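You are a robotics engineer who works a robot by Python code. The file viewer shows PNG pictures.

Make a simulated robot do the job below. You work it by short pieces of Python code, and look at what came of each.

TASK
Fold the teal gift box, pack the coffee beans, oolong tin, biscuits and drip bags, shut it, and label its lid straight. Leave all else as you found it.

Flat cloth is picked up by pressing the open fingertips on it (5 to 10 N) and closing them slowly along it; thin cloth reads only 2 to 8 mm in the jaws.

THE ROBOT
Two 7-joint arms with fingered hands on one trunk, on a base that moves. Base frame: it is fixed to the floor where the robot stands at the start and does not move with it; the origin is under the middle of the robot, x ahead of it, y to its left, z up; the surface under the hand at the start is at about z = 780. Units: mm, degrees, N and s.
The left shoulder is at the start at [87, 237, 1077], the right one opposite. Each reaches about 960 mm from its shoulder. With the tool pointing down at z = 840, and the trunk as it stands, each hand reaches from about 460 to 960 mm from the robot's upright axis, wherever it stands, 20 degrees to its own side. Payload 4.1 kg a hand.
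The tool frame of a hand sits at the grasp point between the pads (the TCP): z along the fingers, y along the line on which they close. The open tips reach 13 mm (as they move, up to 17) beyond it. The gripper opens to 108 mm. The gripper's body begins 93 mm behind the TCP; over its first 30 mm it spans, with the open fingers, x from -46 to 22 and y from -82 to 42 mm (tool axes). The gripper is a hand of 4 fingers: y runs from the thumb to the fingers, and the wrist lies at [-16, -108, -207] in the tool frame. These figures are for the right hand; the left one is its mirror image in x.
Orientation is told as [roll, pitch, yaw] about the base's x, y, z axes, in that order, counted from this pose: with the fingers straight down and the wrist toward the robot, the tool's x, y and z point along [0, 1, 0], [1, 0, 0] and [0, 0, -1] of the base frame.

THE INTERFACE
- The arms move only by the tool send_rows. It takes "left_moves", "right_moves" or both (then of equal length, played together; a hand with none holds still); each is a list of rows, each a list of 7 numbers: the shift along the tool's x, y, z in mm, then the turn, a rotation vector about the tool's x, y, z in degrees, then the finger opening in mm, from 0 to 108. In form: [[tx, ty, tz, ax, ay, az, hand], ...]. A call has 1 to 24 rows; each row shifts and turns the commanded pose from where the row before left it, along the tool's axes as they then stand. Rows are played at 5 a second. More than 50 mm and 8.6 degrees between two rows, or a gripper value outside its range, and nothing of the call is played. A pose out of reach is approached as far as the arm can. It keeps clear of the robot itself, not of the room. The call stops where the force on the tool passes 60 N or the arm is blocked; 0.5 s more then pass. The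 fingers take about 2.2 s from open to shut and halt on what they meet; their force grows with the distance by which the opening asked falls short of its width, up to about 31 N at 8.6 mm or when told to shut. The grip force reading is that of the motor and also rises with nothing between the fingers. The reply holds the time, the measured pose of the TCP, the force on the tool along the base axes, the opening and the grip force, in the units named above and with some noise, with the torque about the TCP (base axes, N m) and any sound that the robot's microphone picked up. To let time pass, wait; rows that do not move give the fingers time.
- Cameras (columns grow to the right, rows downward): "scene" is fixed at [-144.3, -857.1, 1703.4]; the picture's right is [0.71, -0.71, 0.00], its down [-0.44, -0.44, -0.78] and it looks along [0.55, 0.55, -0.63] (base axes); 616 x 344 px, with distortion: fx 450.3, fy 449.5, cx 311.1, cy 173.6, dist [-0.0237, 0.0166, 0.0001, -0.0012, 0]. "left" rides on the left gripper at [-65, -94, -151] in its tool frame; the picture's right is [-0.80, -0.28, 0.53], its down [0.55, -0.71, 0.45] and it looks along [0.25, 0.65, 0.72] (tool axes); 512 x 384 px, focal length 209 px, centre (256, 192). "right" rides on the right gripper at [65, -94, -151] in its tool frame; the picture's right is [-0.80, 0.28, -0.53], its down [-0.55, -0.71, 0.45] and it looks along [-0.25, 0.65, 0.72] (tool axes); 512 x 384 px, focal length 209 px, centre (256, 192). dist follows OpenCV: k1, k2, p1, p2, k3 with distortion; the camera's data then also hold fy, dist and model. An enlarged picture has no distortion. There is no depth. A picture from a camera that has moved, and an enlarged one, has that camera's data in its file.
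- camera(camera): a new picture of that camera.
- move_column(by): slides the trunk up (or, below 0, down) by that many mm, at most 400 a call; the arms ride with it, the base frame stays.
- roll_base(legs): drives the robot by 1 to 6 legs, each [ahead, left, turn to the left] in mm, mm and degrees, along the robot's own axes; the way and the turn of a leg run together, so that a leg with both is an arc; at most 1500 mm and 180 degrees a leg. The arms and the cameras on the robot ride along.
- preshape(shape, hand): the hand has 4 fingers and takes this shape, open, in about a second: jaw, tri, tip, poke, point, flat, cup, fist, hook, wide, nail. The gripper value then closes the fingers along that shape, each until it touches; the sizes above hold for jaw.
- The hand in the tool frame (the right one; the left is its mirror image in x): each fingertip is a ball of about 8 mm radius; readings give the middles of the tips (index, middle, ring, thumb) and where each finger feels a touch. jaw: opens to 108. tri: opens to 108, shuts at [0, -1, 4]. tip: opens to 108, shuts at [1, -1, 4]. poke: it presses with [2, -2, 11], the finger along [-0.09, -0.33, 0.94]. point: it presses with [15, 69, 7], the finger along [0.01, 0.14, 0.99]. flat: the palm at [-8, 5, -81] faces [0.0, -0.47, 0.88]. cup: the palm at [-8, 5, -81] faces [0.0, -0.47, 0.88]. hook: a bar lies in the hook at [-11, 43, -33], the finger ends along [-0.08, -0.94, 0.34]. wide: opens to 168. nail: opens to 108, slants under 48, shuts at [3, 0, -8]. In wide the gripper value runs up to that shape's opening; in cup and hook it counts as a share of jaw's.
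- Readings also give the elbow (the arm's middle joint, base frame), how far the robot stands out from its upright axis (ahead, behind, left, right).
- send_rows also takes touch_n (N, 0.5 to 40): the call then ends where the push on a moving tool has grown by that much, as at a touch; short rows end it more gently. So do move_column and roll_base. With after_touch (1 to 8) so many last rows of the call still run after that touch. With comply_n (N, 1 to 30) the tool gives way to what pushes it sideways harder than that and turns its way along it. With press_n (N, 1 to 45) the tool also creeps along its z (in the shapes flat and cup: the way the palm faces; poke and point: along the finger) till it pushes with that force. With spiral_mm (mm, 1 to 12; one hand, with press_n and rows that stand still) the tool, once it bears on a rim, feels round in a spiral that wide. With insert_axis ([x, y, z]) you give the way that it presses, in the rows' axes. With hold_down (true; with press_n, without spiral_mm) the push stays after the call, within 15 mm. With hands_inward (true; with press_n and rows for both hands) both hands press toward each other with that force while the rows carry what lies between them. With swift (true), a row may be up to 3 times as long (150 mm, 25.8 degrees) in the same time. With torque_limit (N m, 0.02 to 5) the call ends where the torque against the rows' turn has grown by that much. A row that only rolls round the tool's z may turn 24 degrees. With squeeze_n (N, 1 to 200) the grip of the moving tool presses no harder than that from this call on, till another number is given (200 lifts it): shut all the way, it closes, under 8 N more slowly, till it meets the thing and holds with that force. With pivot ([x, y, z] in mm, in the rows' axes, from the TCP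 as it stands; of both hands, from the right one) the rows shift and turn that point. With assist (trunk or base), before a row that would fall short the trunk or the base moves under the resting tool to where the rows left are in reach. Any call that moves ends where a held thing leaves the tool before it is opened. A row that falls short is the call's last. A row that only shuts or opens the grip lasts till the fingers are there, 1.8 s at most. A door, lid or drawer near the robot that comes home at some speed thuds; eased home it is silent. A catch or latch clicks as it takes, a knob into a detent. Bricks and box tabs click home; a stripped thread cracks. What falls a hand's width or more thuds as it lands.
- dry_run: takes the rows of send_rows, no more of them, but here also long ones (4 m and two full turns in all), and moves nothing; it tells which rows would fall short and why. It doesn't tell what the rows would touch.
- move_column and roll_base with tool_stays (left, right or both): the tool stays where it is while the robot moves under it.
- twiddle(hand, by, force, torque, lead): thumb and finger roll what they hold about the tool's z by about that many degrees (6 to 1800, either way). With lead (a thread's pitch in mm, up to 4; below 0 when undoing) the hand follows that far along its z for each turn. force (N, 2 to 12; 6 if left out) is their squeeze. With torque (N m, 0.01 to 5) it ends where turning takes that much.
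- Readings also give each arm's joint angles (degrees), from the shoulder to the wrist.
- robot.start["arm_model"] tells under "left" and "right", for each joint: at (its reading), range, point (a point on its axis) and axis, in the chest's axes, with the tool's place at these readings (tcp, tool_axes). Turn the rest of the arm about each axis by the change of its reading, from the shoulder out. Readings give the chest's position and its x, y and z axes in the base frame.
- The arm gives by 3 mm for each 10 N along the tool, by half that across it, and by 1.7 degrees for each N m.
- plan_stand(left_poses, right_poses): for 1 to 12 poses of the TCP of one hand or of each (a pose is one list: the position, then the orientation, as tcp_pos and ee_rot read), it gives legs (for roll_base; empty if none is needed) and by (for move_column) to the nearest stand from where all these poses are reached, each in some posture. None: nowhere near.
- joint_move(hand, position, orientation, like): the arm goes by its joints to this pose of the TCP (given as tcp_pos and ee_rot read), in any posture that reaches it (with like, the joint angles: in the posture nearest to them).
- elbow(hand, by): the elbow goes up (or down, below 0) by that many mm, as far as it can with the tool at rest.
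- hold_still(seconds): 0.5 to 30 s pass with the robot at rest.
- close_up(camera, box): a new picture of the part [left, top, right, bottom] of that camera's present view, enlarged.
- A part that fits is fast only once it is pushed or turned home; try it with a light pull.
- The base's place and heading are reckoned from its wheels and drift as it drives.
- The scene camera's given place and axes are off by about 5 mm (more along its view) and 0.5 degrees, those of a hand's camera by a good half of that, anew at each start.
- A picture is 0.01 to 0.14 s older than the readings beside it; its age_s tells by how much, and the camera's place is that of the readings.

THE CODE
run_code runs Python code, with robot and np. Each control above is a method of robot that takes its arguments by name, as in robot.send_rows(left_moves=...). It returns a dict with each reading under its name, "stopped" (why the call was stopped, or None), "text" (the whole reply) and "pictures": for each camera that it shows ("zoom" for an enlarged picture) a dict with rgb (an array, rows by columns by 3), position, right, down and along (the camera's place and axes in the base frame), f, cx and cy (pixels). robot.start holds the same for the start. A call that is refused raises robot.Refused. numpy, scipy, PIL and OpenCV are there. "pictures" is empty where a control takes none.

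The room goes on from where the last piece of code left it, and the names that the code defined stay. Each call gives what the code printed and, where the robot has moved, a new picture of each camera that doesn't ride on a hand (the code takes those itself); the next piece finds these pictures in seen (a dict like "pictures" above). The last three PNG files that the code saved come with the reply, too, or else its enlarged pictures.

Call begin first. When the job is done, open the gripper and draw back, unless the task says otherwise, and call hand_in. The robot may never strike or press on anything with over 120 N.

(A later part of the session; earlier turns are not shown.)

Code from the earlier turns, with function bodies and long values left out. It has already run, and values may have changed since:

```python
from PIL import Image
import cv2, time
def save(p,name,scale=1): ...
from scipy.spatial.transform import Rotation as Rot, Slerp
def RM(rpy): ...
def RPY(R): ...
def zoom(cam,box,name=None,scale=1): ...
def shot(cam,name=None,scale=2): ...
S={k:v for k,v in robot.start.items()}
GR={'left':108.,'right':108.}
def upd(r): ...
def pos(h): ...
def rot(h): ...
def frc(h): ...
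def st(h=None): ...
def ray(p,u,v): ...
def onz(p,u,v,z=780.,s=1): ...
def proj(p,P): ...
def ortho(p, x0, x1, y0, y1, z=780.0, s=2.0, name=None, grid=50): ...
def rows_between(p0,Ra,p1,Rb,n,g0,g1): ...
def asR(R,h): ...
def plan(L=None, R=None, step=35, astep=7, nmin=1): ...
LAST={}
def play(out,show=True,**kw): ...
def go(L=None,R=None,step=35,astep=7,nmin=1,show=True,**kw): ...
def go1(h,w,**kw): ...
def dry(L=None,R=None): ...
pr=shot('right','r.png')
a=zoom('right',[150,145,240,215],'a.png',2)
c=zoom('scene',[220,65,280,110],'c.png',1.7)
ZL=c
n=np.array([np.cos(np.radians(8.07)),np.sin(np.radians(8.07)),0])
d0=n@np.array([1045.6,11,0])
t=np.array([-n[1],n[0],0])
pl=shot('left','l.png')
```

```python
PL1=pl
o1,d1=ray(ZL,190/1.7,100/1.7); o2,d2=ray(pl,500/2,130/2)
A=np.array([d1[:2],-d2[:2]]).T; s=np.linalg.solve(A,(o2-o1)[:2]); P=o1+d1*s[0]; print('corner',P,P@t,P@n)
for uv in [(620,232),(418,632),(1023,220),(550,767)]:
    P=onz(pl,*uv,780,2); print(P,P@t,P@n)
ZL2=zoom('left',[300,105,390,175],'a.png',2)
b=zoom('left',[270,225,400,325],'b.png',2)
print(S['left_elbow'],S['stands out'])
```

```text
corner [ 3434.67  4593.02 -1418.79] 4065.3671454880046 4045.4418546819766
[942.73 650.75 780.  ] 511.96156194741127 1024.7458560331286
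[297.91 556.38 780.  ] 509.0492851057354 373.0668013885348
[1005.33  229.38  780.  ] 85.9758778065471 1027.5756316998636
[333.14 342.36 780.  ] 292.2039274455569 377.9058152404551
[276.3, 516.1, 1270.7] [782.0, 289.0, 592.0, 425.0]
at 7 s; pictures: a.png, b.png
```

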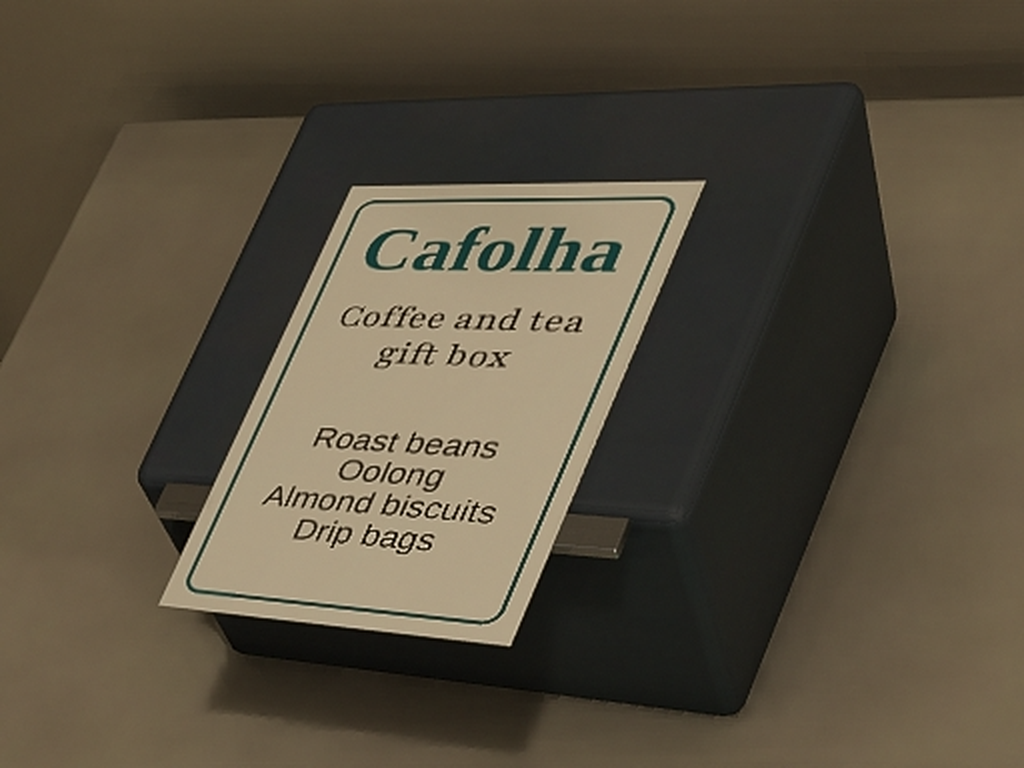

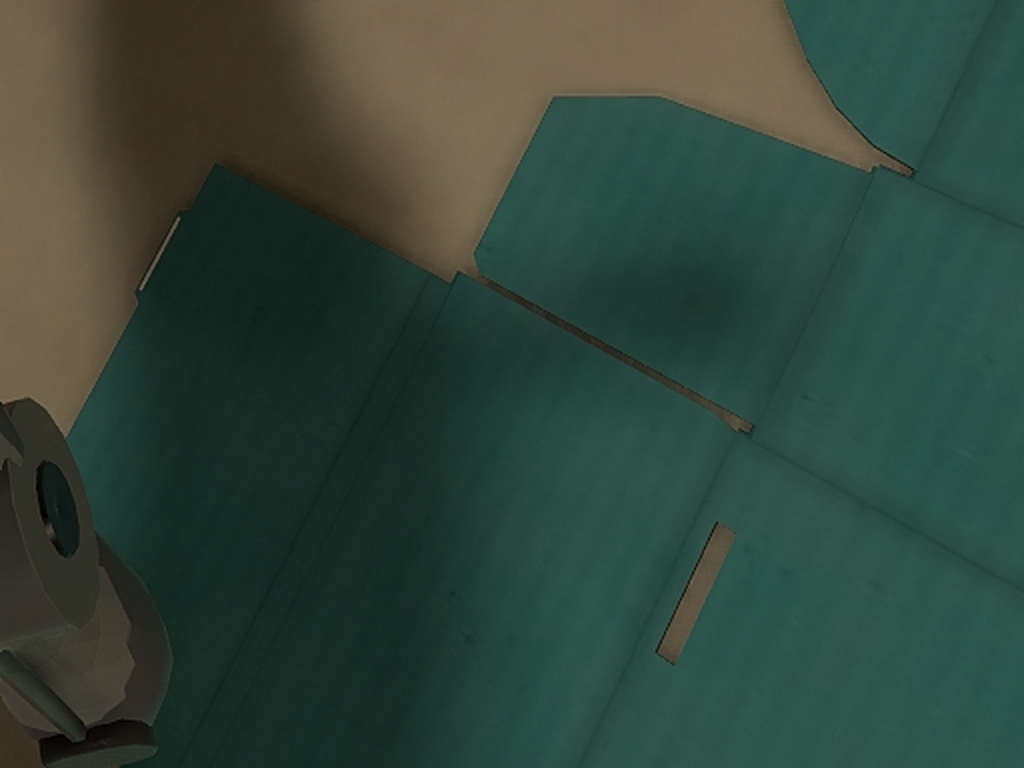

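```python
o,d=ray(pl,500/2,130/2)
for dn in (1035,1050,1070):
    P=o+d*(dn-n@o)/(n@d); print('corner',P,P@t)
TN,TT=n.copy(),t.copy()
go(L=([600,250,1080],[0,0,0]),R=([600,-180,1100],[0,0,0]))
r=upd(robot.roll_base(legs=[[-130,-90,0],[0,0,8]])); st(); print(r['robot x, y, heading'],r['stands out'])
```

```text
corner [935.42 775.31 981.69] 636.3109931155061
corner [947.88 794.33 972.64] 653.3968046901731
corner [964.48 819.69 960.57] 676.1778867897292
L p [ 599.5  250.9 1080.4] rpy [ 0.3 -0.2 -0.2] F [-0.4  0.3 -0.3] w 107.8 gf 0.0 j [106  82 -82 127  82 -74  71]
R p [ 599.1 -180.4 1100.4] rpy [0.3 0.  0.1] F [0.  0.  0.4] w 107.6 gf 0.0 j [ 100   69  -64  101  -97   86 -125]
  >> left joints allow a turn about the tool's z of: [210.0, -150.0] | right joints allow a turn about the tool's z of: [150.0, -40.0]
L p [ 429.6  241.8 1078.9] rpy [0.3 0.1 8.1] F [ 0.2  0.1 -0.3] w 107.8 gf 0.0 j [106  82 -82 126  82 -74  71]
R p [ 492.4 -182.  1100.3] rpy [-0.1  0.1  8.1] F [0.1 0.1 0.5] w 107.6 gf 0.0 j [ 100   69  -64  101  -97   86 -125]
[-128.7, -86.0, 8.6] [682.0, 289.0, 607.0, 557.0]
at 11 s; pictures: scene
```

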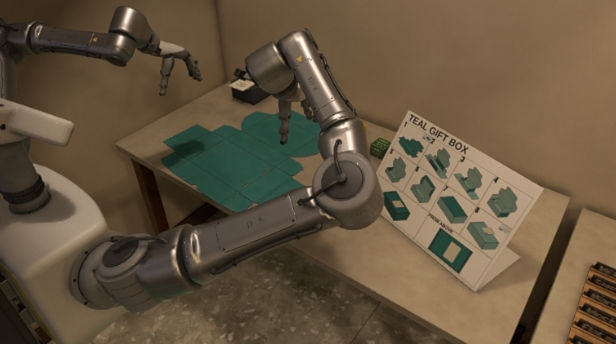

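```python
TF=Rot.from_euler('z',8.07,degrees=True).as_matrix()
def pos(h): return TF.T@np.array(S[h+'_tcp_pos'],float)
def rot(h): return TF.T@RM(S[h+'_ee_rot'])
def frc(h): return TF.T@np.array(S[h+'_contact_force'],float)
def elb(h): return TF.T@np.array(S[h+'_elbow'],float)
def tips(h): return pos(h)+np.array(S[h+'_fingertips'])@rot(h).T
def st(h=None):
    for x in ([h] if h else ['left','right']):
        print(x[0].upper(),'p',pos(x).round(1),'rpy',RPY(rot(x)).round(1),'F',frc(x).round(1),'w',S[x+'_gripper_width'],'gf',S[x+'_grip_force'],'j',np.round(S[x+'_joint angles']).astype(int),'elb',elb(x).round(0))
    if S.get('stopped'): print('  STOPPED:',S['stopped'])
def cv(p):
    q=dict(p)
    for k in ('position','right','down','along'): q[k]=TF.T@np.array(p[k],float)
    return q
def gam(p,name,scale,g=0.75):
    im=Image.fromarray((255*(p['rgb']/255.)**g).astype(np.uint8))
    if scale!=1: im=im.resize((int(im.width*scale),int(im.height*scale)),Image.LANCZOS)
    im.save(name)
def zoom(cam,box,name=None,scale=None):
    p=cv(robot.close_up(camera=cam,box=[float(b) for b in box])['pictures']['zoom'])
    if name: gam(p,name,scale or (1.7 if cam=='scene' else 2))
    return p
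def shot(cam,name=None,scale=2):
    p=cv(robot.camera(camera=cam)['pictures'][cam])
    if name: gam(p,name,scale)
    return p
def pre(h,s):
    r=upd(robot.preshape(shape=s,hand=h)); GR[h]=168. if s=='wide' else 108.
    print(h,s,'w',S[h+'_gripper_width'],S[h+'_fingertips']); return r
def basepose(p,R):
    return [*map(float,TF@np.array(p,float)),*map(float,RPY(TF@asR(R,None)))]
st()
dry(L=([430,200,860],[0,-45,-15]))
go(L=([430,200,960],[0,-45,-15],0))
go(L=([430,200,850],[0,-45,-15],0))
pl=shot('left','l.png'); pr=shot('right','r.png')
```

```text
L p [ 459.3  179.1 1078.9] rpy [0.3 0.1 0. ] F [ 0.2  0.1 -0.3] w 107.8 gf 0.0 j [106  82 -82 126  82 -74  71] elb [ 132.  463. 1247.]
R p [ 462.  -249.3 1100.3] rpy [-0.1  0.1  0. ] F [0.1 0.1 0.5] w 107.6 gf 0.0 j [ 100   69  -64  101  -97   86 -125] elb [ 205. -554. 1230.]
every row is in reach
left fingertips at the last pose, as now bent (base frame): [[443.0, 245.0, 901.0], [446.0, 264.0, 902.0], [445.0, 282.0, 905.0], [358.0, 272.0, 816.0]]
L p [431.4 201.4 959.6] rpy [ -0.2 -45.1 -14.8] F [-0.7  0.1  0.1] w 31.9 gf 0.1 j [ 54  96 -81 138 -32 -45 121] elb [  36.  537. 1133.]
  >> left joints allow a turn about the tool's z of: [30.0, -20.0]
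L p [428.7 200.7 849.6] rpy [ -0.2 -45.1 -14.8] F [-0.4 -0.2 -0.3] w 0.0 gf 28.1 j [ 47  87 -87 129 -49 -50 129] elb [  64.  536. 1068.]
  >> left joints allow a turn about the tool's z of: [40.0, -90.0]
at 15 s; pictures: scene, l.png, r.png
```

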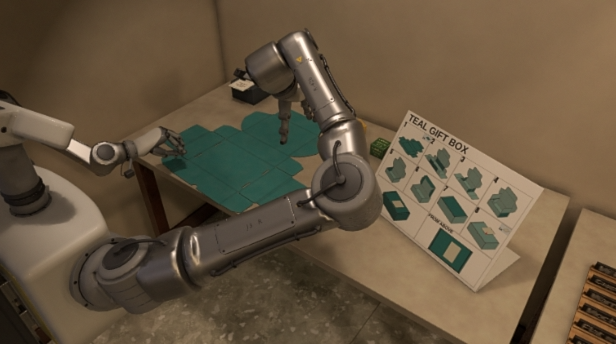

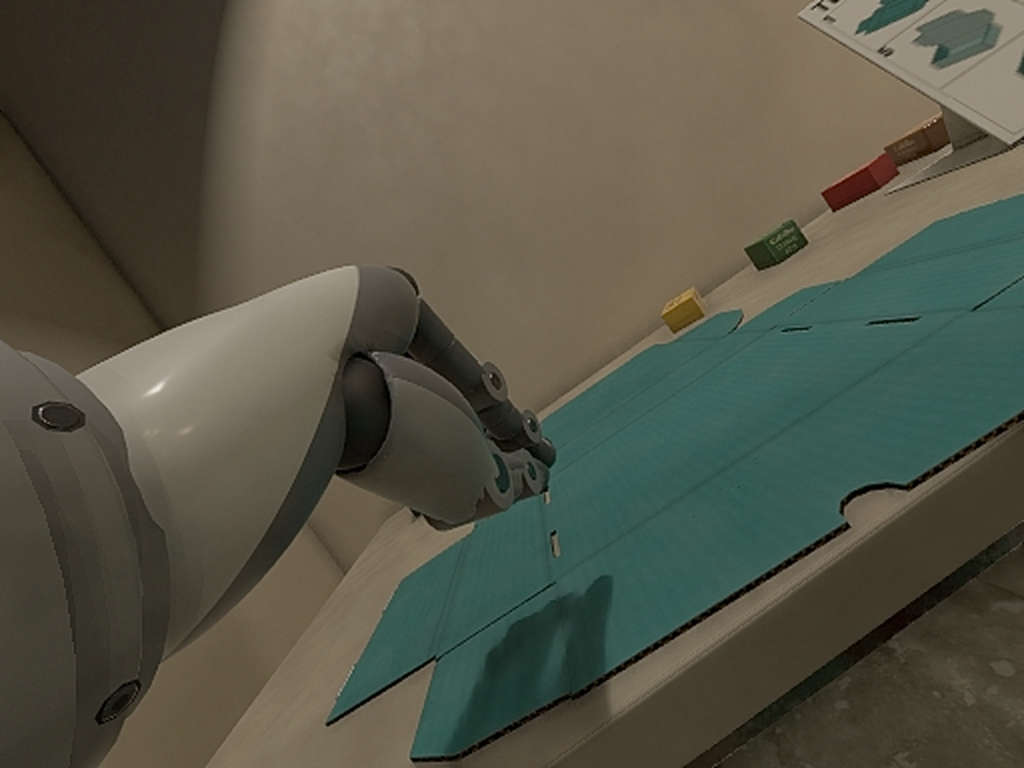

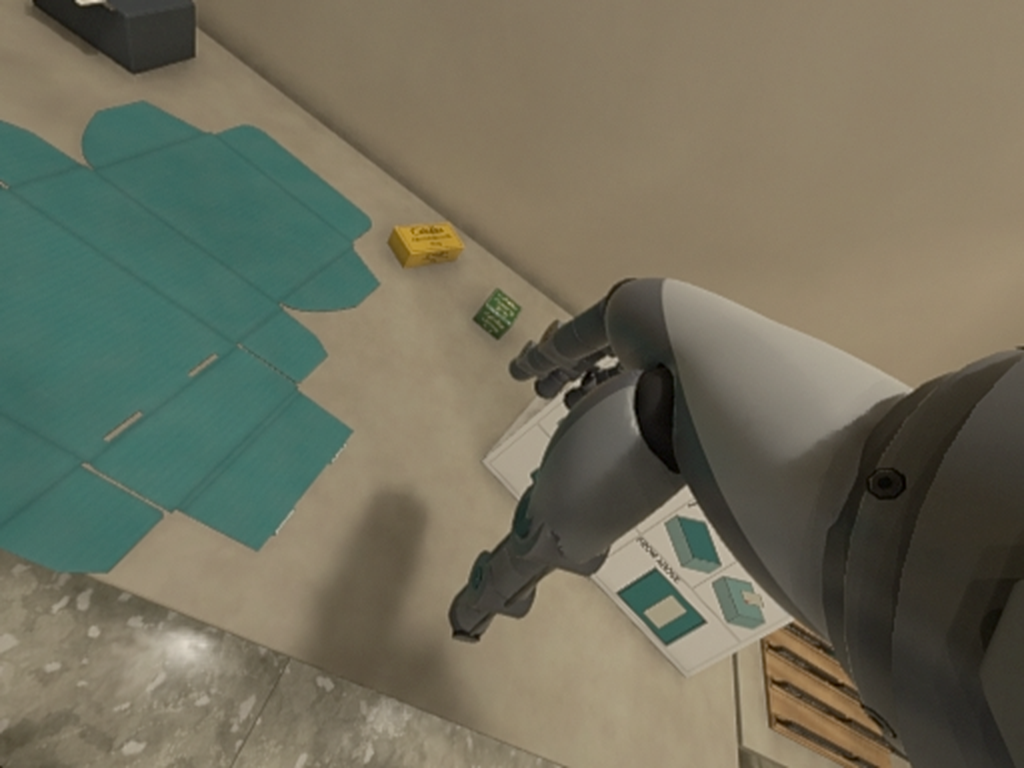

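```python
zoom('left',[380,200,500,290],'c.png')
go(L=([430,200,900],[0,-45,-15],20))
dry(R=([560,20,930],[0,0,60]))
go(R=([560,20,930],[0,0,60]))
ims=[]
def tile(ims,name,cols=2,g=0.7):
    while len(ims)%cols: ims=ims+[np.zeros_like(ims[0])]
    a=np.vstack([np.hstack(ims[i:i+cols]) for i in range(0,len(ims),cols)])
    Image.fromarray((255*(a/255.)**g).astype(np.uint8)).save(name)
def zat(cam,P,half,name=None,p=None):
    p=p or shot(cam); u,v=proj(p,np.array(P,float))[0]; H,W=p['rgb'].shape[:2]
    hh=half*H/W; u=np.clip(u,half,W-half); v=np.clip(v,hh,H-hh)
    return zoom(cam,[u-half,v-hh,u+half,v+hh],name)
for s,g in (('nail',40),('nail',5),('point',108),('flat',108),('poke',108),('jaw',10)):
    pre('right',s); go(R=(None,None,g),show=False); go(R=(None,None,g),nmin=4,show=False); print(S['right_fingertips'])
    ims.append(zat('left',pos('right')+[0,0,50],85)['rgb'])
tile(ims,'a.png',3)
```

```text
L p [430.6 200.  900.8] rpy [  0.7 -44.7 -15.9] F [ 0.3 -0.  -0.6] w 15.4 gf 0.0 j [ 51  92 -84 134 -41 -47 124] elb [  50.  536. 1101.]
  >> left joints allow a turn about the tool's z of: [30.0, -80.0]
right hand would fall short: row 1 (row 1: joint 7 at its end (1 is at the shoulder); short by 65.0 mm and 12.0 degrees; another posture of the arm reaches the last pose; with assist the robot looks for a place from which the rows are in reach)
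right fingertips at the last pose, as now bent (base frame): [[566.0, 158.0, 926.0], [584.0, 152.0, 926.0], [601.0, 145.0, 930.0], [535.0, 39.0, 928.0]]
R p [540.5 -32.4 962.3] rpy [ 0.1  0.1 48.4] F [-0.4  0.6  0.3] w 107.6 gf 0.1 j [  89   40  -66   76  -91   62 -172] elb [ 315. -416. 1127.]
  >> right hand out of reach, approached as far as the arm can: row 9 (row 9: joint 7 at its end (1 is at the shoulder); short by 31.0 mm and 6.0 degrees) | right joints allow a turn about the tool's z of: [140.0, 0.0]
right nail w 104.0 [[1.8, 60.7, 4.2], [-9.4, -3.9, -49.8], [-27.1, -8.0, -54.0], [-6.3, -60.9, 2.4]]
  >> right joints allow a turn about the tool's z of: [140.0, 0.0]
  >> right joints allow a turn about the tool's z of: [140.0, 0.0]
[[0.8, 27.6, -7.0], [-9.7, -4.3, -50.5], [-27.1, -7.6, -59.0], [-0.6, -29.1, -9.3]]
right nail w 87.6 [[-0.3, 49.1, 4.3], [-9.7, -4.3, -50.5], [-27.1, -7.6, -59.0], [-5.0, -48.3, 3.2]]
  >> right joints allow a turn about the tool's z of: [140.0, 0.0]
  >> right joints allow a turn about the tool's z of: [140.0, 0.0]
[[3.0, 10.1, -7.0], [-8.9, -3.9, -51.3], [-27.7, -8.3, -59.9], [2.0, -11.0, -8.8]]
right point w 0.1 [[15.4, 69.0, -0.9], [-10.9, -9.2, -54.8], [-27.3, -10.9, -62.0], [10.9, 36.9, -30.3]]
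  >> right joints allow a turn about the tool's z of: [140.0, 0.0]
  >> right joints allow a turn about the tool's z of: [140.0, 0.0]
[[15.1, 67.9, -0.6], [-10.8, -8.1, -60.6], [-28.0, -10.6, -67.1], [10.7, 34.2, -28.4]]
right flat w 103.9 [[13.3, 102.4, -26.2], [-11.5, 107.9, -12.3], [-34.9, 95.2, -16.2], [13.7, 52.3, -28.9]]
  >> right joints allow a turn about the tool's z of: [140.0, 0.0]
  >> right joints allow a turn about the tool's z of: [140.0, 0.0]
[[13.3, 103.6, -26.7], [-11.7, 115.1, -21.0], [-35.1, 105.7, -26.5], [13.6, 54.0, -30.0]]
right poke w 0.0 [[2.1, 3.0, 4.2], [-8.8, -3.9, -48.6], [-27.0, -7.1, -57.1], [5.6, -2.4, -41.8]]
  >> right joints allow a turn about the tool's z of: [140.0, 0.0]
  >> right joints allow a turn about the tool's z of: [140.0, 0.0]
[[2.8, 1.0, 3.2], [-9.1, -3.7, -51.4], [-26.8, -7.9, -58.9], [6.4, -2.0, -42.8]]
right jaw w 99.4 [[7.7, 60.4, 3.9], [-10.5, 52.8, 3.9], [-29.0, 53.9, 1.5], [-7.2, -57.9, 2.6]]
  >> right joints allow a turn about the tool's z of: [140.0, 0.0]
  >> right joints allow a turn about the tool's z of: [140.0, 0.0]
[[8.1, 13.0, 4.0], [-10.1, 12.5, 4.5], [-27.4, 14.9, -0.1], [-0.1, -13.6, 4.4]]
at 40 s; pictures: scene, c.png, a.png
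```

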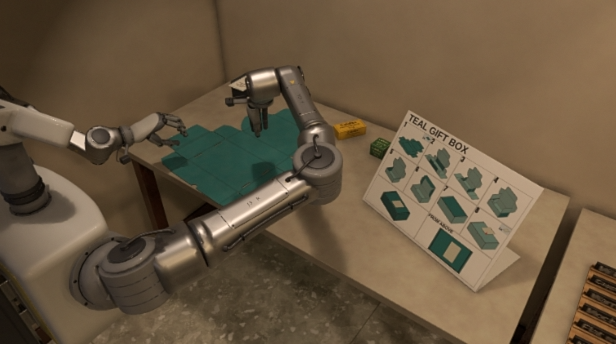

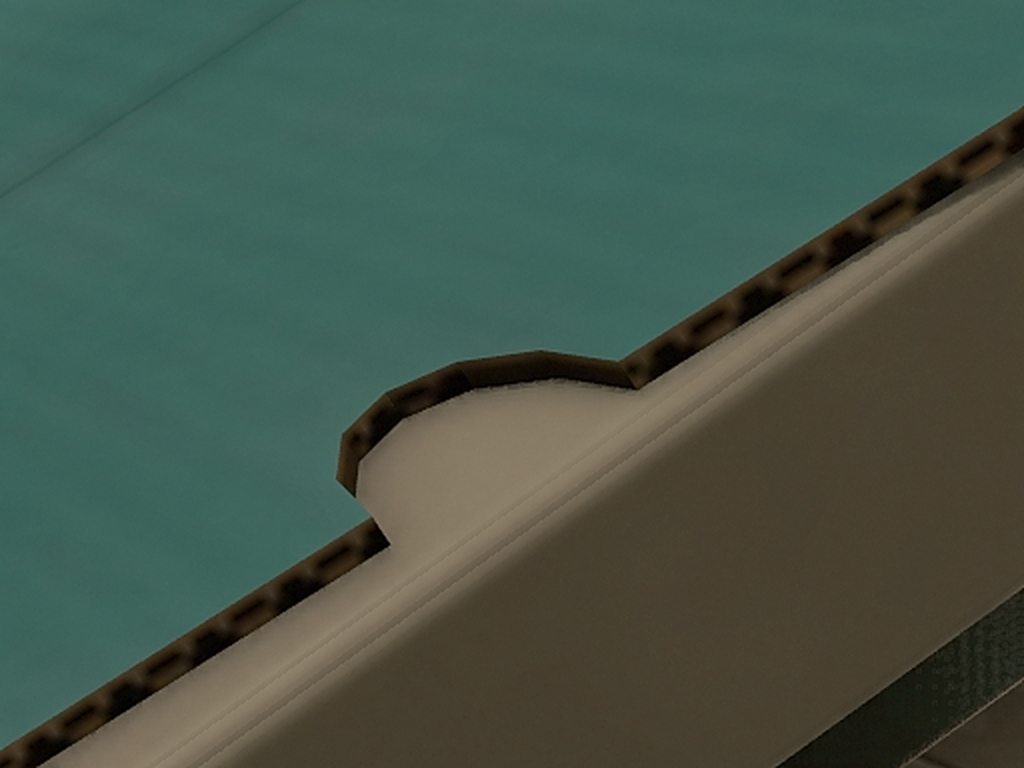

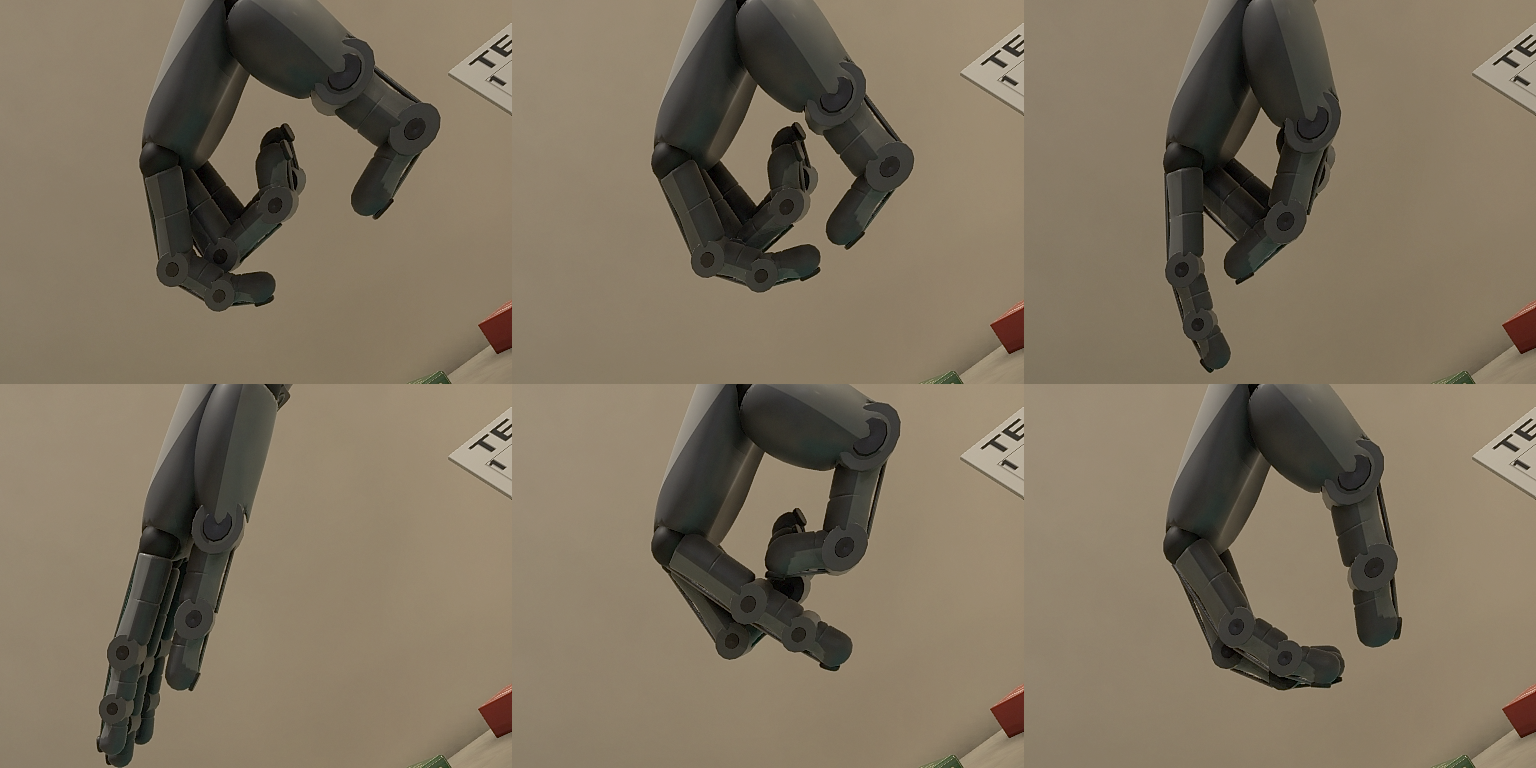

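```python
def upright(p,P,half,W=800,H=600):
    # virtual level camera at p's place, looking at P; half = half width in mm at P
    o=np.array(p['position']); a=np.array(P,float)-o; D=np.linalg.norm(a); a/=D
    r=np.cross(a,[0,0,1.]); 
    if np.linalg.norm(r)<0.3: r=np.cross(a,[1.,0,0])
    r/=np.linalg.norm(r); dn=np.cross(a,r); f=W/2*D/half
    u,v=np.meshgrid(np.arange(W)-W/2,np.arange(H)-H/2)
    Q=o+100*(a+u.reshape(-1,1)/f*r+v.reshape(-1,1)/f*dn)
    uv=proj(p,Q).reshape(H,W,2).astype(np.float32)
    return dict(rgb=cv2.remap(p['rgb'],uv[...,0],uv[...,1],cv2.INTER_CUBIC),position=o,right=r,down=dn,along=a,f=f,cx=W/2,cy=H/2)
def look(cam,P,half,name=None,W=1000,H=750):
    p=shot(cam); q=upright(p,P,half,W,H)
    cs=np.array([q['position']+100*(q['along']+su*W/2/q['f']*q['right']+sv*H/2/q['f']*q['down']) for su in(-1,1) for sv in (-1,1)])
    uv=proj(p,cs); h_,w_=p['rgb'].shape[:2]
    lo=np.clip(uv.min(0),0,[w_,h_]); hi=np.clip(uv.max(0),0,[w_,h_])
    if (hi-lo).min()>8 and ((hi-lo)/[w_,h_]).max()<0.9:
        z=zoom(cam,[lo[0],lo[1],hi[0],hi[1]]); q2=upright(z,P,half,W,H)
        m=cv2.erode((q2['rgb'].sum(2)>0).astype(np.uint8),np.ones((7,7)))>0
        q['rgb'][m]=q2['rgb'][m]
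    if name: gam(q,name,1,0.7)
    return q
go(R=([520,-180,1050],[0,0,20]))
j=np.array(S['right_joint angles']); like=j.copy(); like[4]+=180; like[5]*=-1; like[6]+=180; print(like)
bp=basepose(pos('right'),rot('right'))
r=upd(robot.joint_move(hand='right',position=bp[:3],orientation=bp[3:],like=list(map(float,like)))); st('right')
go(R=([580,20,900],[0,0,60]))
ims=[]
for s,g in (('nail',40),('nail',10),('jaw',40),('poke',108)):
    pre('right',s); go(R=(None,None,g),show=False); go(R=(None,None,g),nmin=4,show=False); print(S['right_fingertips'])
    ims.append(look('left',pos('right')+[0,0,30],80,W=700,H=520)['rgb'])
tile(ims,'a.png',2)
```

```text
R p [ 516.8 -181.8 1049.3] rpy [ 0.2 -0.2 19.9] F [-0.4 -0.7  0.3] w 8.9 gf 0.1 j [  95   60  -66   91  -95   73 -145] elb [ 253. -515. 1198.]
  >> right joints allow a turn about the tool's z of: [150.0, -20.0]
[ 95.   59.7 -65.8  91.   84.8 -72.7  35.3]
R p [ 517.3 -181.5 1051.1] rpy [ 0.3 -0.2 20. ] F [ 0.  -0.4 -0.6] w 8.9 gf 0.1 j [ 78  51 -43 114  69 -92  53] elb [ 282. -505. 1088.]
R p [578.3  20.8 897.8] rpy [-0.2  0.2 60. ] F [-0.1 -0.2  0.1] w 8.9 gf 0.0 j [ 76  24 -54  83  71 -69   9] elb [ 329. -343. 1022.]
  >> right joints allow a turn about the tool's z of: [130.0, -50.0]
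right nail w 103.9 [[1.1, 60.7, 3.2], [-10.2, -4.8, -46.2], [-27.8, -8.4, -55.5], [-6.8, -59.7, 2.2]]
  >> right joints allow a turn about the tool's z of: [130.0, -50.0]
  >> right joints allow a turn about the tool's z of: [130.0, -50.0]
[[0.5, 27.8, -8.8], [-10.2, -4.4, -51.2], [-27.2, -7.5, -58.8], [-0.9, -28.6, -9.2]]
right nail w 86.2 [[0.4, 45.7, 3.9], [-10.2, -4.4, -51.2], [-27.2, -7.5, -58.8], [-6.3, -49.0, 2.9]]
  >> right joints allow a turn about the tool's z of: [130.0, -50.0]
  >> right joints allow a turn about the tool's z of: [130.0, -50.0]
[[2.5, 13.0, -6.5], [-10.4, -3.8, -50.8], [-26.8, -8.1, -59.5], [0.7, -13.5, -8.9]]
right jaw w 103.3 [[8.3, 61.3, 3.9], [-10.6, 56.4, 4.4], [-28.1, 55.3, 1.5], [-6.3, -59.5, 2.7]]
  >> right joints allow a turn about the tool's z of: [130.0, -50.0]
  >> right joints allow a turn about the tool's z of: [130.0, -50.0]
[[7.7, 28.2, 3.9], [-10.4, 27.4, 3.9], [-27.8, 28.1, -0.3], [-1.9, -29.1, 3.1]]
right poke w 0.1 [[1.9, 3.3, 3.8], [-9.6, -2.6, -49.1], [-27.2, -8.0, -54.1], [6.9, 1.1, -41.8]]
  >> right joints allow a turn about the tool's z of: [130.0, -50.0]
  >> right joints allow a turn about the tool's z of: [130.0, -50.0]
[[2.1, 0.8, 3.0], [-10.7, -4.5, -50.9], [-27.0, -8.2, -60.0], [5.6, -2.8, -44.2]]
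at 63 s; pictures: scene, a.png
```

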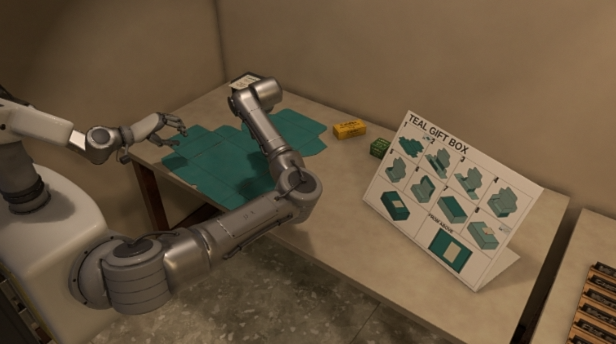

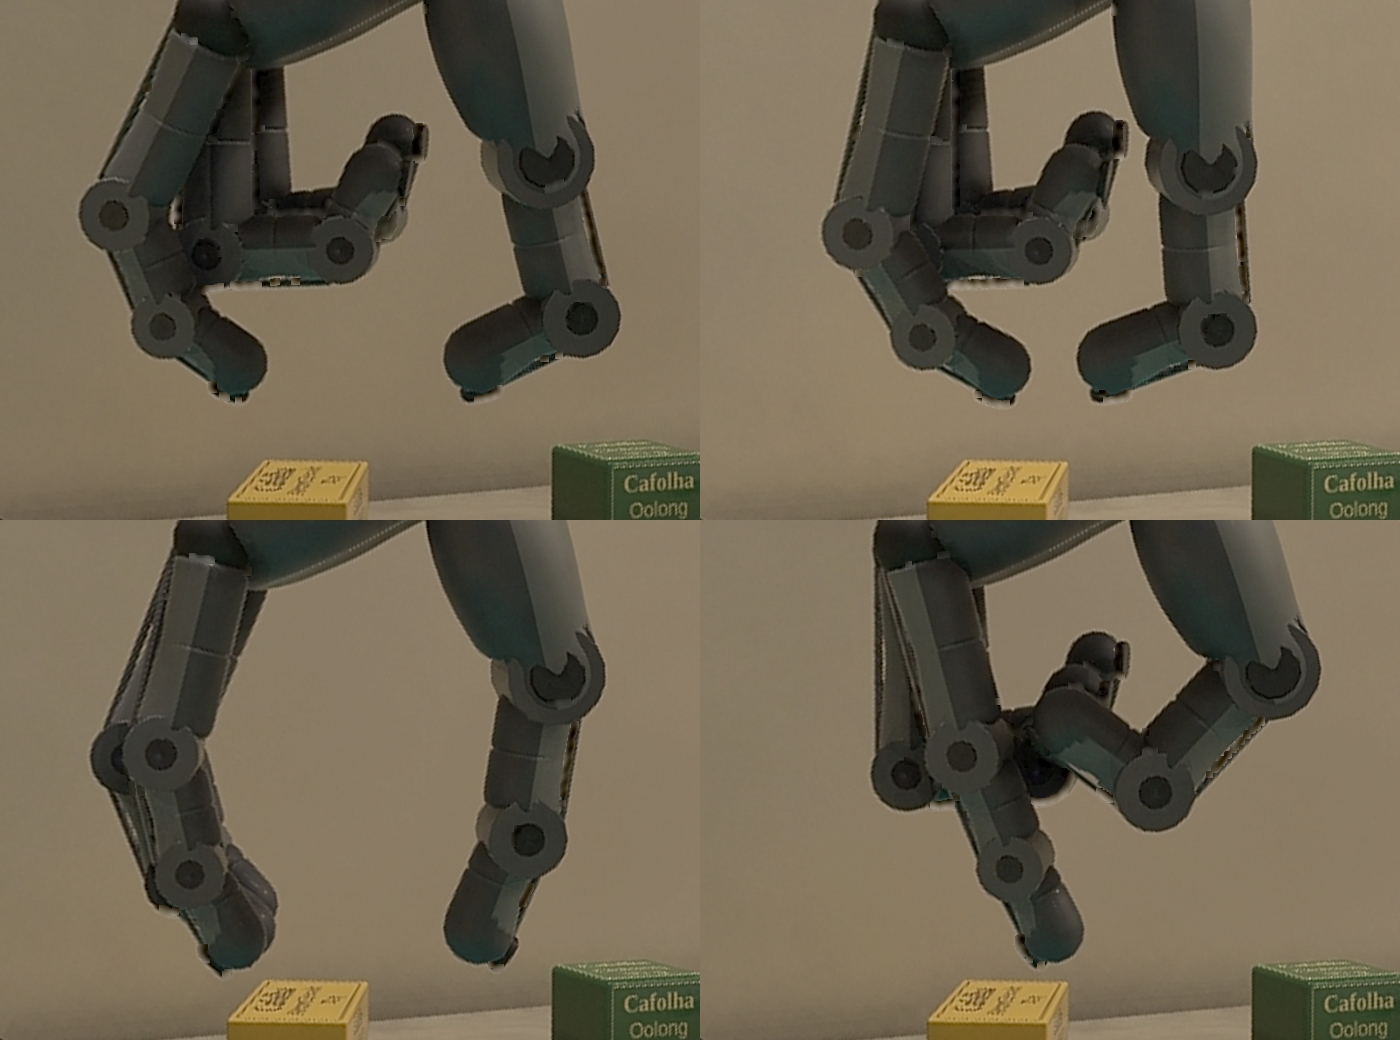

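```python
def valid(p,q):
    H,W=q['rgb'].shape[:2]; u,v=np.meshgrid(np.arange(W)-W/2,np.arange(H)-H/2)
    Q=q['position']+100*(q['along']+u.reshape(-1,1)/q['f']*q['right']+v.reshape(-1,1)/q['f']*q['down'])
    uv=proj(p,Q).reshape(H,W,2); h_,w_=p['rgb'].shape[:2]
    return (uv[...,0]>2)&(uv[...,0]<w_-3)&(uv[...,1]>2)&(uv[...,1]<h_-3)
def look(cam,P,half,name=None,W=1000,H=750):
    p=shot(cam); q=upright(p,P,half,W,H)
    cs=np.array([q['position']+100*(q['along']+su*W/2/q['f']*q['right']+sv*H/2/q['f']*q['down']) for su in(-1,1) for sv in (-1,1)])
    uv=proj(p,cs); h_,w_=p['rgb'].shape[:2]
    lo=np.clip(uv.min(0),0,[w_,h_]); hi=np.clip(uv.max(0),0,[w_,h_])
    if (hi-lo).min()>8 and ((hi-lo)/[w_,h_]).max()<0.85:
        z=zoom(cam,[lo[0],lo[1],hi[0],hi[1]]); q2=upright(z,P,half,W,H); m=valid(z,q2)
        q['rgb'][m]=q2['rgb'][m]
    if name: gam(q,name,1,0.7)
    return q
def hires(cam,nx=3):
    # whole view, pieced from enlargements
    p=shot(cam); H,W=p['rgb'].shape[:2]; s=nx*0.9
    out=cv2.resize(p['rgb'],None,fx=s,fy=s,interpolation=cv2.INTER_CUBIC); s=out.shape[1]/W
    q=dict(p); q['f']=p['f']*s; q['cx']=(p['cx']+.5)*s-.5; q['cy']=(p['cy']+.5)*s-.5; q.pop('dist',None); q.pop('fy',None)
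    u,v=np.meshgrid(np.arange(out.shape[1]),np.arange(out.shape[0]))
    Q=q['position']+100*(q['along']+(u.reshape(-1,1)-q['cx'])/q['f']*q['right']+(v.reshape(-1,1)-q['cy'])/q['f']*q['down'])
    for i in range(nx):
        for j in range(nx):
            z=zoom(cam,[max(0,i*W/nx-3),max(0,j*H/nx-3),min(W,(i+1)*W/nx+3),min(H,(j+1)*H/nx+3)])
            uv=proj(z,Q).reshape(out.shape[:2]+(2,)).astype(np.float32); h_,w_=z['rgb'].shape[:2]
            m=(uv[...,0]>1)&(uv[...,0]<w_-2)&(uv[...,1]>1)&(uv[...,1]<h_-2)
            out[m]=cv2.remap(z['rgb'],uv[...,0],uv[...,1],cv2.INTER_CUBIC)[m]
    q['rgb']=out; return q
def play(out,show=True,**kw):
    n=len(next(iter(out.values()))); r=None
    for i in range(0,n,24):
        a={h+'_moves':out[h][i:i+24] for h in out}
        r=upd(robot.send_rows(**a,**kw))
        for h in out: GR[h]=out[h][min(n,i+24)-1][6]
        extra=[l for l in r['text'].split('\n') if 'touch' in l or not any(l.startswith(k) for k in ('time','left_','right_','trunk travel','robot x','stands out','chest ','at ','left joints','right joints'))]
        if extra: print('  >>',' | '.join(extra))
        if r['stopped']: break
    LAST['r']=r
    if show:
        for h in out: st(h)
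    return r
go(L=([480,300,1080],[0,0,0]),R=([520,-200,1080],[0,0,0]))
go(L=([560,290,1060],[0,20,-10]))
HL=hires('left'); ortho(HL,340,950,-230,420,z=783,s=2,name='a.png')
```

```text
L p [ 482.4  299.6 1080.1] rpy [-0.5  0.   0. ] F [-0.5  0.1 -0.1] w 20.3 gf 0.1 j [104  92 -84 117  86 -67  52] elb [  78.  494. 1233.]
R p [ 520.2 -202.6 1079.7] rpy [0.2 0.  0. ] F [ 1.1  0.1 -0.8] w 0.1 gf 0.0 j [  83   52  -47  113   67 -101   71] elb [ 281. -495. 1127.]
L p [ 557.4  290.5 1059.4] rpy [ 0.3 20.3 -9.7] F [ 0.2 -0.3 -0.4] w 20.3 gf 0.0 j [104  69 -85  82 104 -81  24] elb [ 200.  413. 1236.]
at 67 s; pictures: scene, a.png
```

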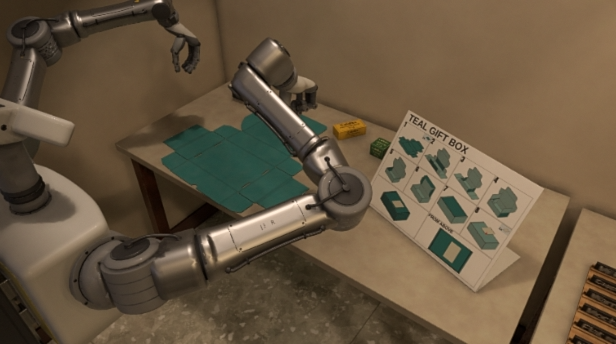

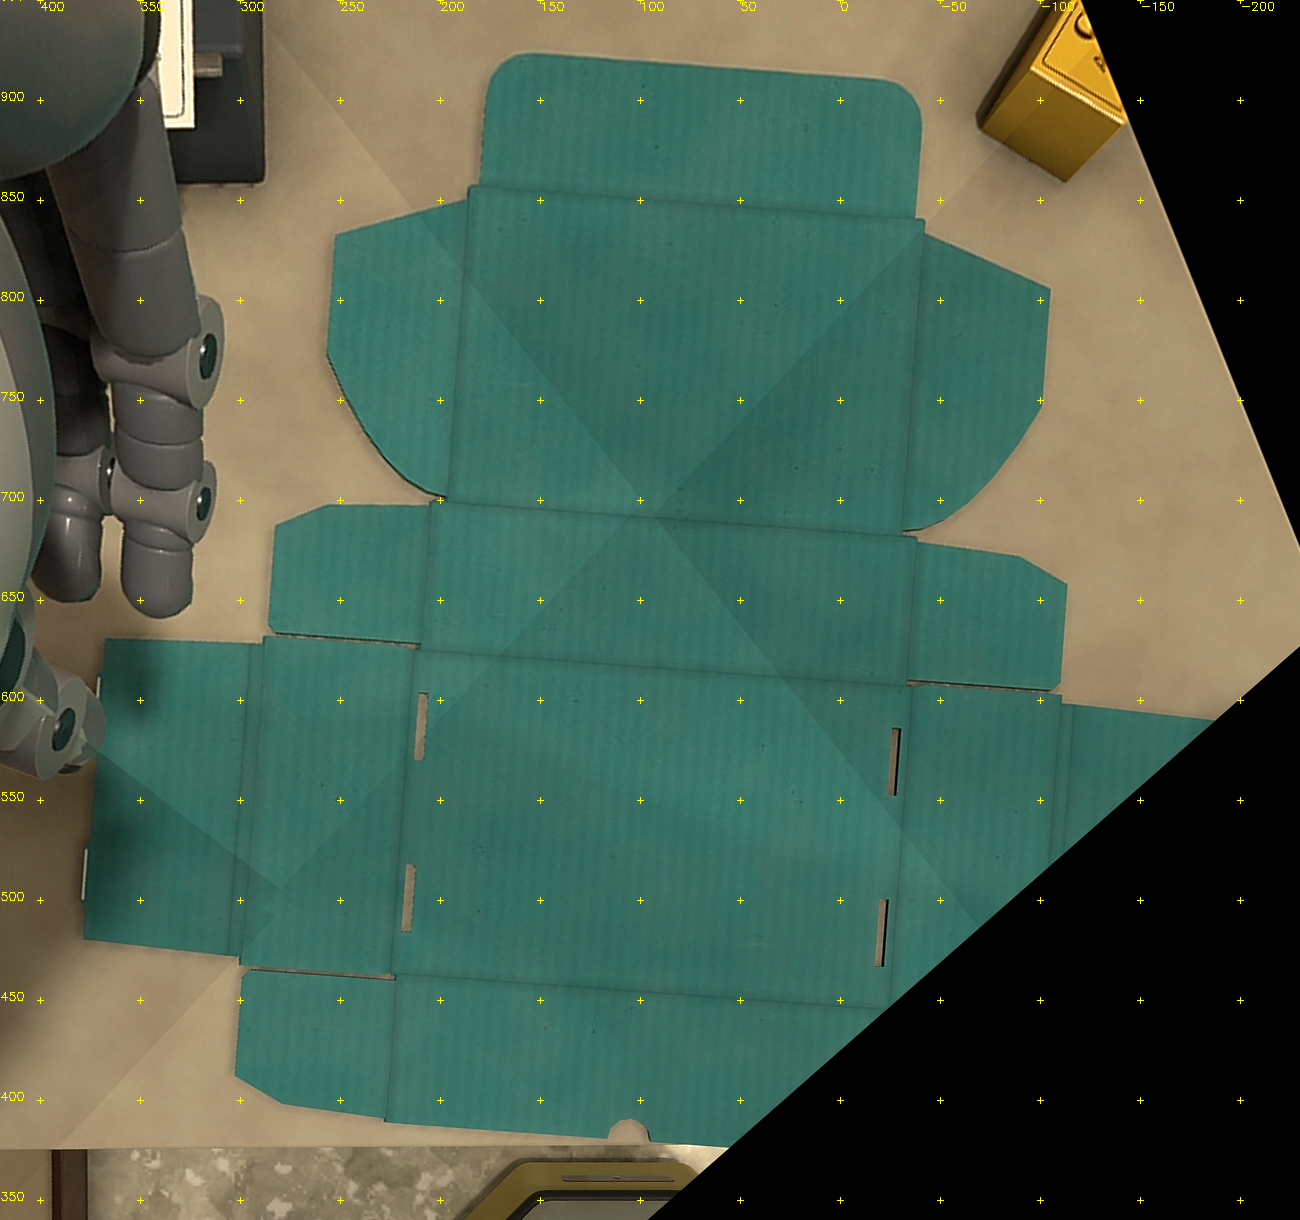

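```python
BOX=dict(x=535.1,y=94.25,a=-4.3); ZT=780.
def BR(): return Rot.from_euler('z',BOX['a'],degrees=True).as_matrix()
def B(X,Y,Z=0): return np.array([BOX['x'],BOX['y'],ZT])+BR()@np.array([X,Y,Z],float)
def Bi(P): return (np.array(P,float)-[BOX['x'],BOX['y'],ZT])@BR()
def BO(r=0,p=0,y=0): return BR()@RM([r,p,y])
pre('right','jaw')
go(L=(B(40,160,150),BO(),60),R=(B(40,-160,150),BO(),60))
go(L=(B(40,160,35),BO(),60),R=(B(40,-160,35),BO(),60))
go(L=(B(40,160,5),BO(),60),step=3,touch_n=3); print(tips('left'))
go(R=(B(40,-160,5),BO(),60),step=3,touch_n=3); print(tips('right'))
print(LAST['r']['text'])
```

```text
right jaw w 100.5 [[8.2, 55.8, 6.8], [-10.2, 53.9, 4.4], [-27.9, 54.3, 1.1], [-6.6, -56.9, 3.1]]
L p [585.5 252.1 931.3] rpy [-0.  -0.1 -4.4] F [-0.7  0.6  1.4] w 57.1 gf 0.0 j [ 89  75 -90 106  70 -52  57] elb [ 185.  458. 1175.]
R p [563.8 -68.9 933.9] rpy [-0.  -0.4 -4.5] F [ 0.3 -0.2  0. ] w 54.4 gf 0.0 j [ 79  32 -62 100  48 -96  82] elb [ 325. -384. 1051.]
L p [588.5 250.1 813.6] rpy [-0.1  0.  -4.4] F [-0.2  0.5  0.4] w 57.8 gf 0.1 j [ 79  70 -94 104  55 -44  66] elb [ 204.  455. 1122.]
R p [563.  -67.9 814.4] rpy [ 0.   0.3 -4.5] F [ 0.5  0.3 -0.2] w 59.6 gf 0.0 j [ 71  30 -70  98  39 -88  86] elb [ 312. -387.  991.]
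  >> left_touch: [[-13.0, 40.5, 12.7], [14.2, 37.3, 12.0], -, -] | stopped in row 8 (left hand): the force on the tool changed by as much as was asked; the commanded pose now lies on the row's line, as far along as the tool got
L p [586.7 250.4 797. ] rpy [-0.1 -0.  -4. ] F [-0.6 -0.2  0.6] w 58.5 gf 0.1 j [ 77  70 -94 103  52 -43  68] elb [ 208.  452. 1111.]
  STOPPED: stopped in row 8 (left hand): the force on the tool changed by as much as was asked; the commanded pose now lies on the row's line, as far along as the tool got
[[622.54 240.21 793.81]
 [625.39 258.15 793.18]
 [625.69 275.48 796.65]
 [548.16 257.4  793.89]]
  >> left_touch: [-, [14.5, 37.1, 12.7], -, -] | right_touch: [[13.8, 40.1, 12.3], -, -, -] | stopped in row 8 (right hand): the force on the tool changed by as much as was asked; the commanded pose now lies on the row's line, as far along as the tool got
R p [562.4 -67.6 796.2] rpy [-0.   0.3 -4.6] F [ 0.6 -0.1  0.5] w 59.6 gf 0.0 j [ 69  29 -71  98  37 -86  86] elb [ 310. -387.  977.]
  STOPPED: stopped in row 8 (right hand): the force on the tool changed by as much as was asked; the commanded pose now lies on the row's line, as far along as the tool got
[[600.75 -61.66 791.7 ]
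 [599.74 -80.54 791.6 ]
 [598.39 -97.78 796.3 ]
 [523.67 -68.44 792.9 ]]
time: 76.1
left_tcp_pos: [545.3, 330.1, 797.3]
left_ee_rot: [-0.1, -0.1, 4.1]
left_contact_force: [-0.9, -0.5, 0.7]
left_ft_torque: [0.06, -0.07, -0.02]
left_gripper_width: 60.0
left_grip_force: 0.1
left_shape: jaw
left_fingertips: [[-7.7, 36.5, 3.2], [10.4, 38.1, 3.8], [27.7, 37.2, 0.3], [4.3, -38.9, 3.1]]
left_touch: [-, [14.5, 37.1, 12.7], -, -]
left_joint angles: [76.6, 69.5, -93.5, 102.9, 52.0, -43.1, 67.8]
left_elbow: [135.5, 478.3, 1110.1]
right_tcp_pos: [566.3, 12.0, 796.2]
right_ee_rot: [0.0, 0.3, 3.5]
right_contact_force: [0.6, 0.0, 0.5]
right_ft_torque: [0.0, -0.03, 0.02]
right_gripper_width: 59.6
right_grip_force: 0.0
right_shape: jaw
right_fingertips: [[9.0, 37.8, 4.3], [-9.9, 38.3, 4.4], [-27.2, 38.3, -0.3], [-3.9, -38.5, 3.5]]
right_touch: [[13.8, 40.1, 12.3], -, -, -]
right_joint angles: [69.3, 29.0, -70.6, 97.5, 37.4, -86.3, 85.8]
right_elbow: [361.7, -339.6, 977.0]
right joints allow a turn about the tool's z of: [110.0, -140.0]
trunk travel left (down, up): [-576.0, 364.0]
robot x, y, heading: [-128.7, -86.0, 8.6]
stands out: [801.0, 289.0, 608.0, 378.0]
chest position: [-123.6, -87.2, 1068.6]
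chest axes: [[0.9899, 0.1415, -0.0046], [-0.1415, 0.9899, -0.0012], [0.0044, 0.0018, 1.0]]
stopped in row 8 (right hand): the force on the tool changed by as much as was asked; the commanded pose now lies on the row's line, as far along as the tool got
at 76 s; pictures: scene
```

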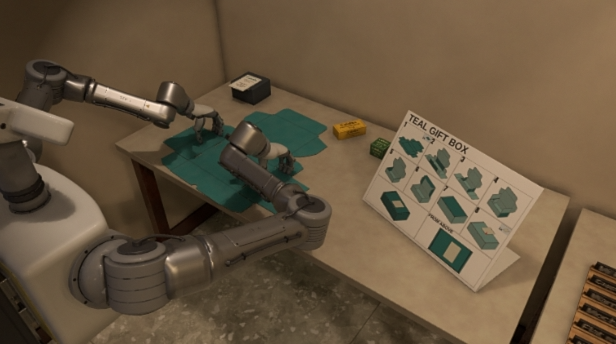

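```python
go(L=(pos('left')-[0,0,3],None,None),R=(pos('right')-[0,0,2.5],None,None),nmin=2)
def carry(hands,new,**kw):
    rel={h:(Bi(pos(h)),BR().T@rot(h)) for h in hands}
    BOX.update(new)
    w={h:(B(*rel[h][0]),BR()@rel[h][1],None) for h in hands}
    return go(L=w.get('left'),R=w.get('right'),**kw)
print(frc('left'),frc('right'))
if min(frc('left')[2],frc('right')[2])>3:
    carry(['left','right'],dict(x=500,y=45,a=-2),step=6)
pl=shot('left','l.png')
```

```text
>> left_touch: [[-13.4, 39.7, 12.4], [13.3, 35.6, 13.4], -, [0.6, -43.1, 13.0]] | right_touch: [[12.8, 40.6, 13.3], [-12.6, 37.3, 12.6], -, -]
L p [586.4 251.1 796.2] rpy [-0.2  0.  -3.9] F [-0.3  0.1  3.8] w 60.4 gf 0.1 j [ 76  69 -93 103  52 -43  68] elb [ 205.  452. 1108.]
R p [562.2 -67.9 795.8] rpy [ 0.1 -0.1 -4.5] F [ 0.  -0.6  3.3] w 60.1 gf 0.0 j [ 69  29 -71  98  37 -86  86] elb [ 312. -388.  977.]
[-0.28  0.14  3.8 ] [ 0.01 -0.61  3.3 ]
  >> left_touch: [[-13.6, 40.4, 13.4], [12.6, 36.6, 12.7], -, [1.9, -42.8, 11.7]] | right_touch: [-, [-13.0, 35.8, 12.8], -, [0.0, -41.9, 11.7]]
L p [544.2 203.9 794.7] rpy [-0.2 -0.3 -1.7] F [0.8 0.1 4.2] w 60.9 gf 0.0 j [ 74  69 -91 113  44 -52  80] elb [ 201.  457. 1102.]
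R p [ 534.9 -115.3  795.9] rpy [ 0.  -0.4 -2.3] F [0.4 1.7 3.1] w 60.1 gf 0.0 j [ 65  37 -70 108  36 -87  85] elb [ 293. -443.  970.]
at 80 s; pictures: scene, l.png
```

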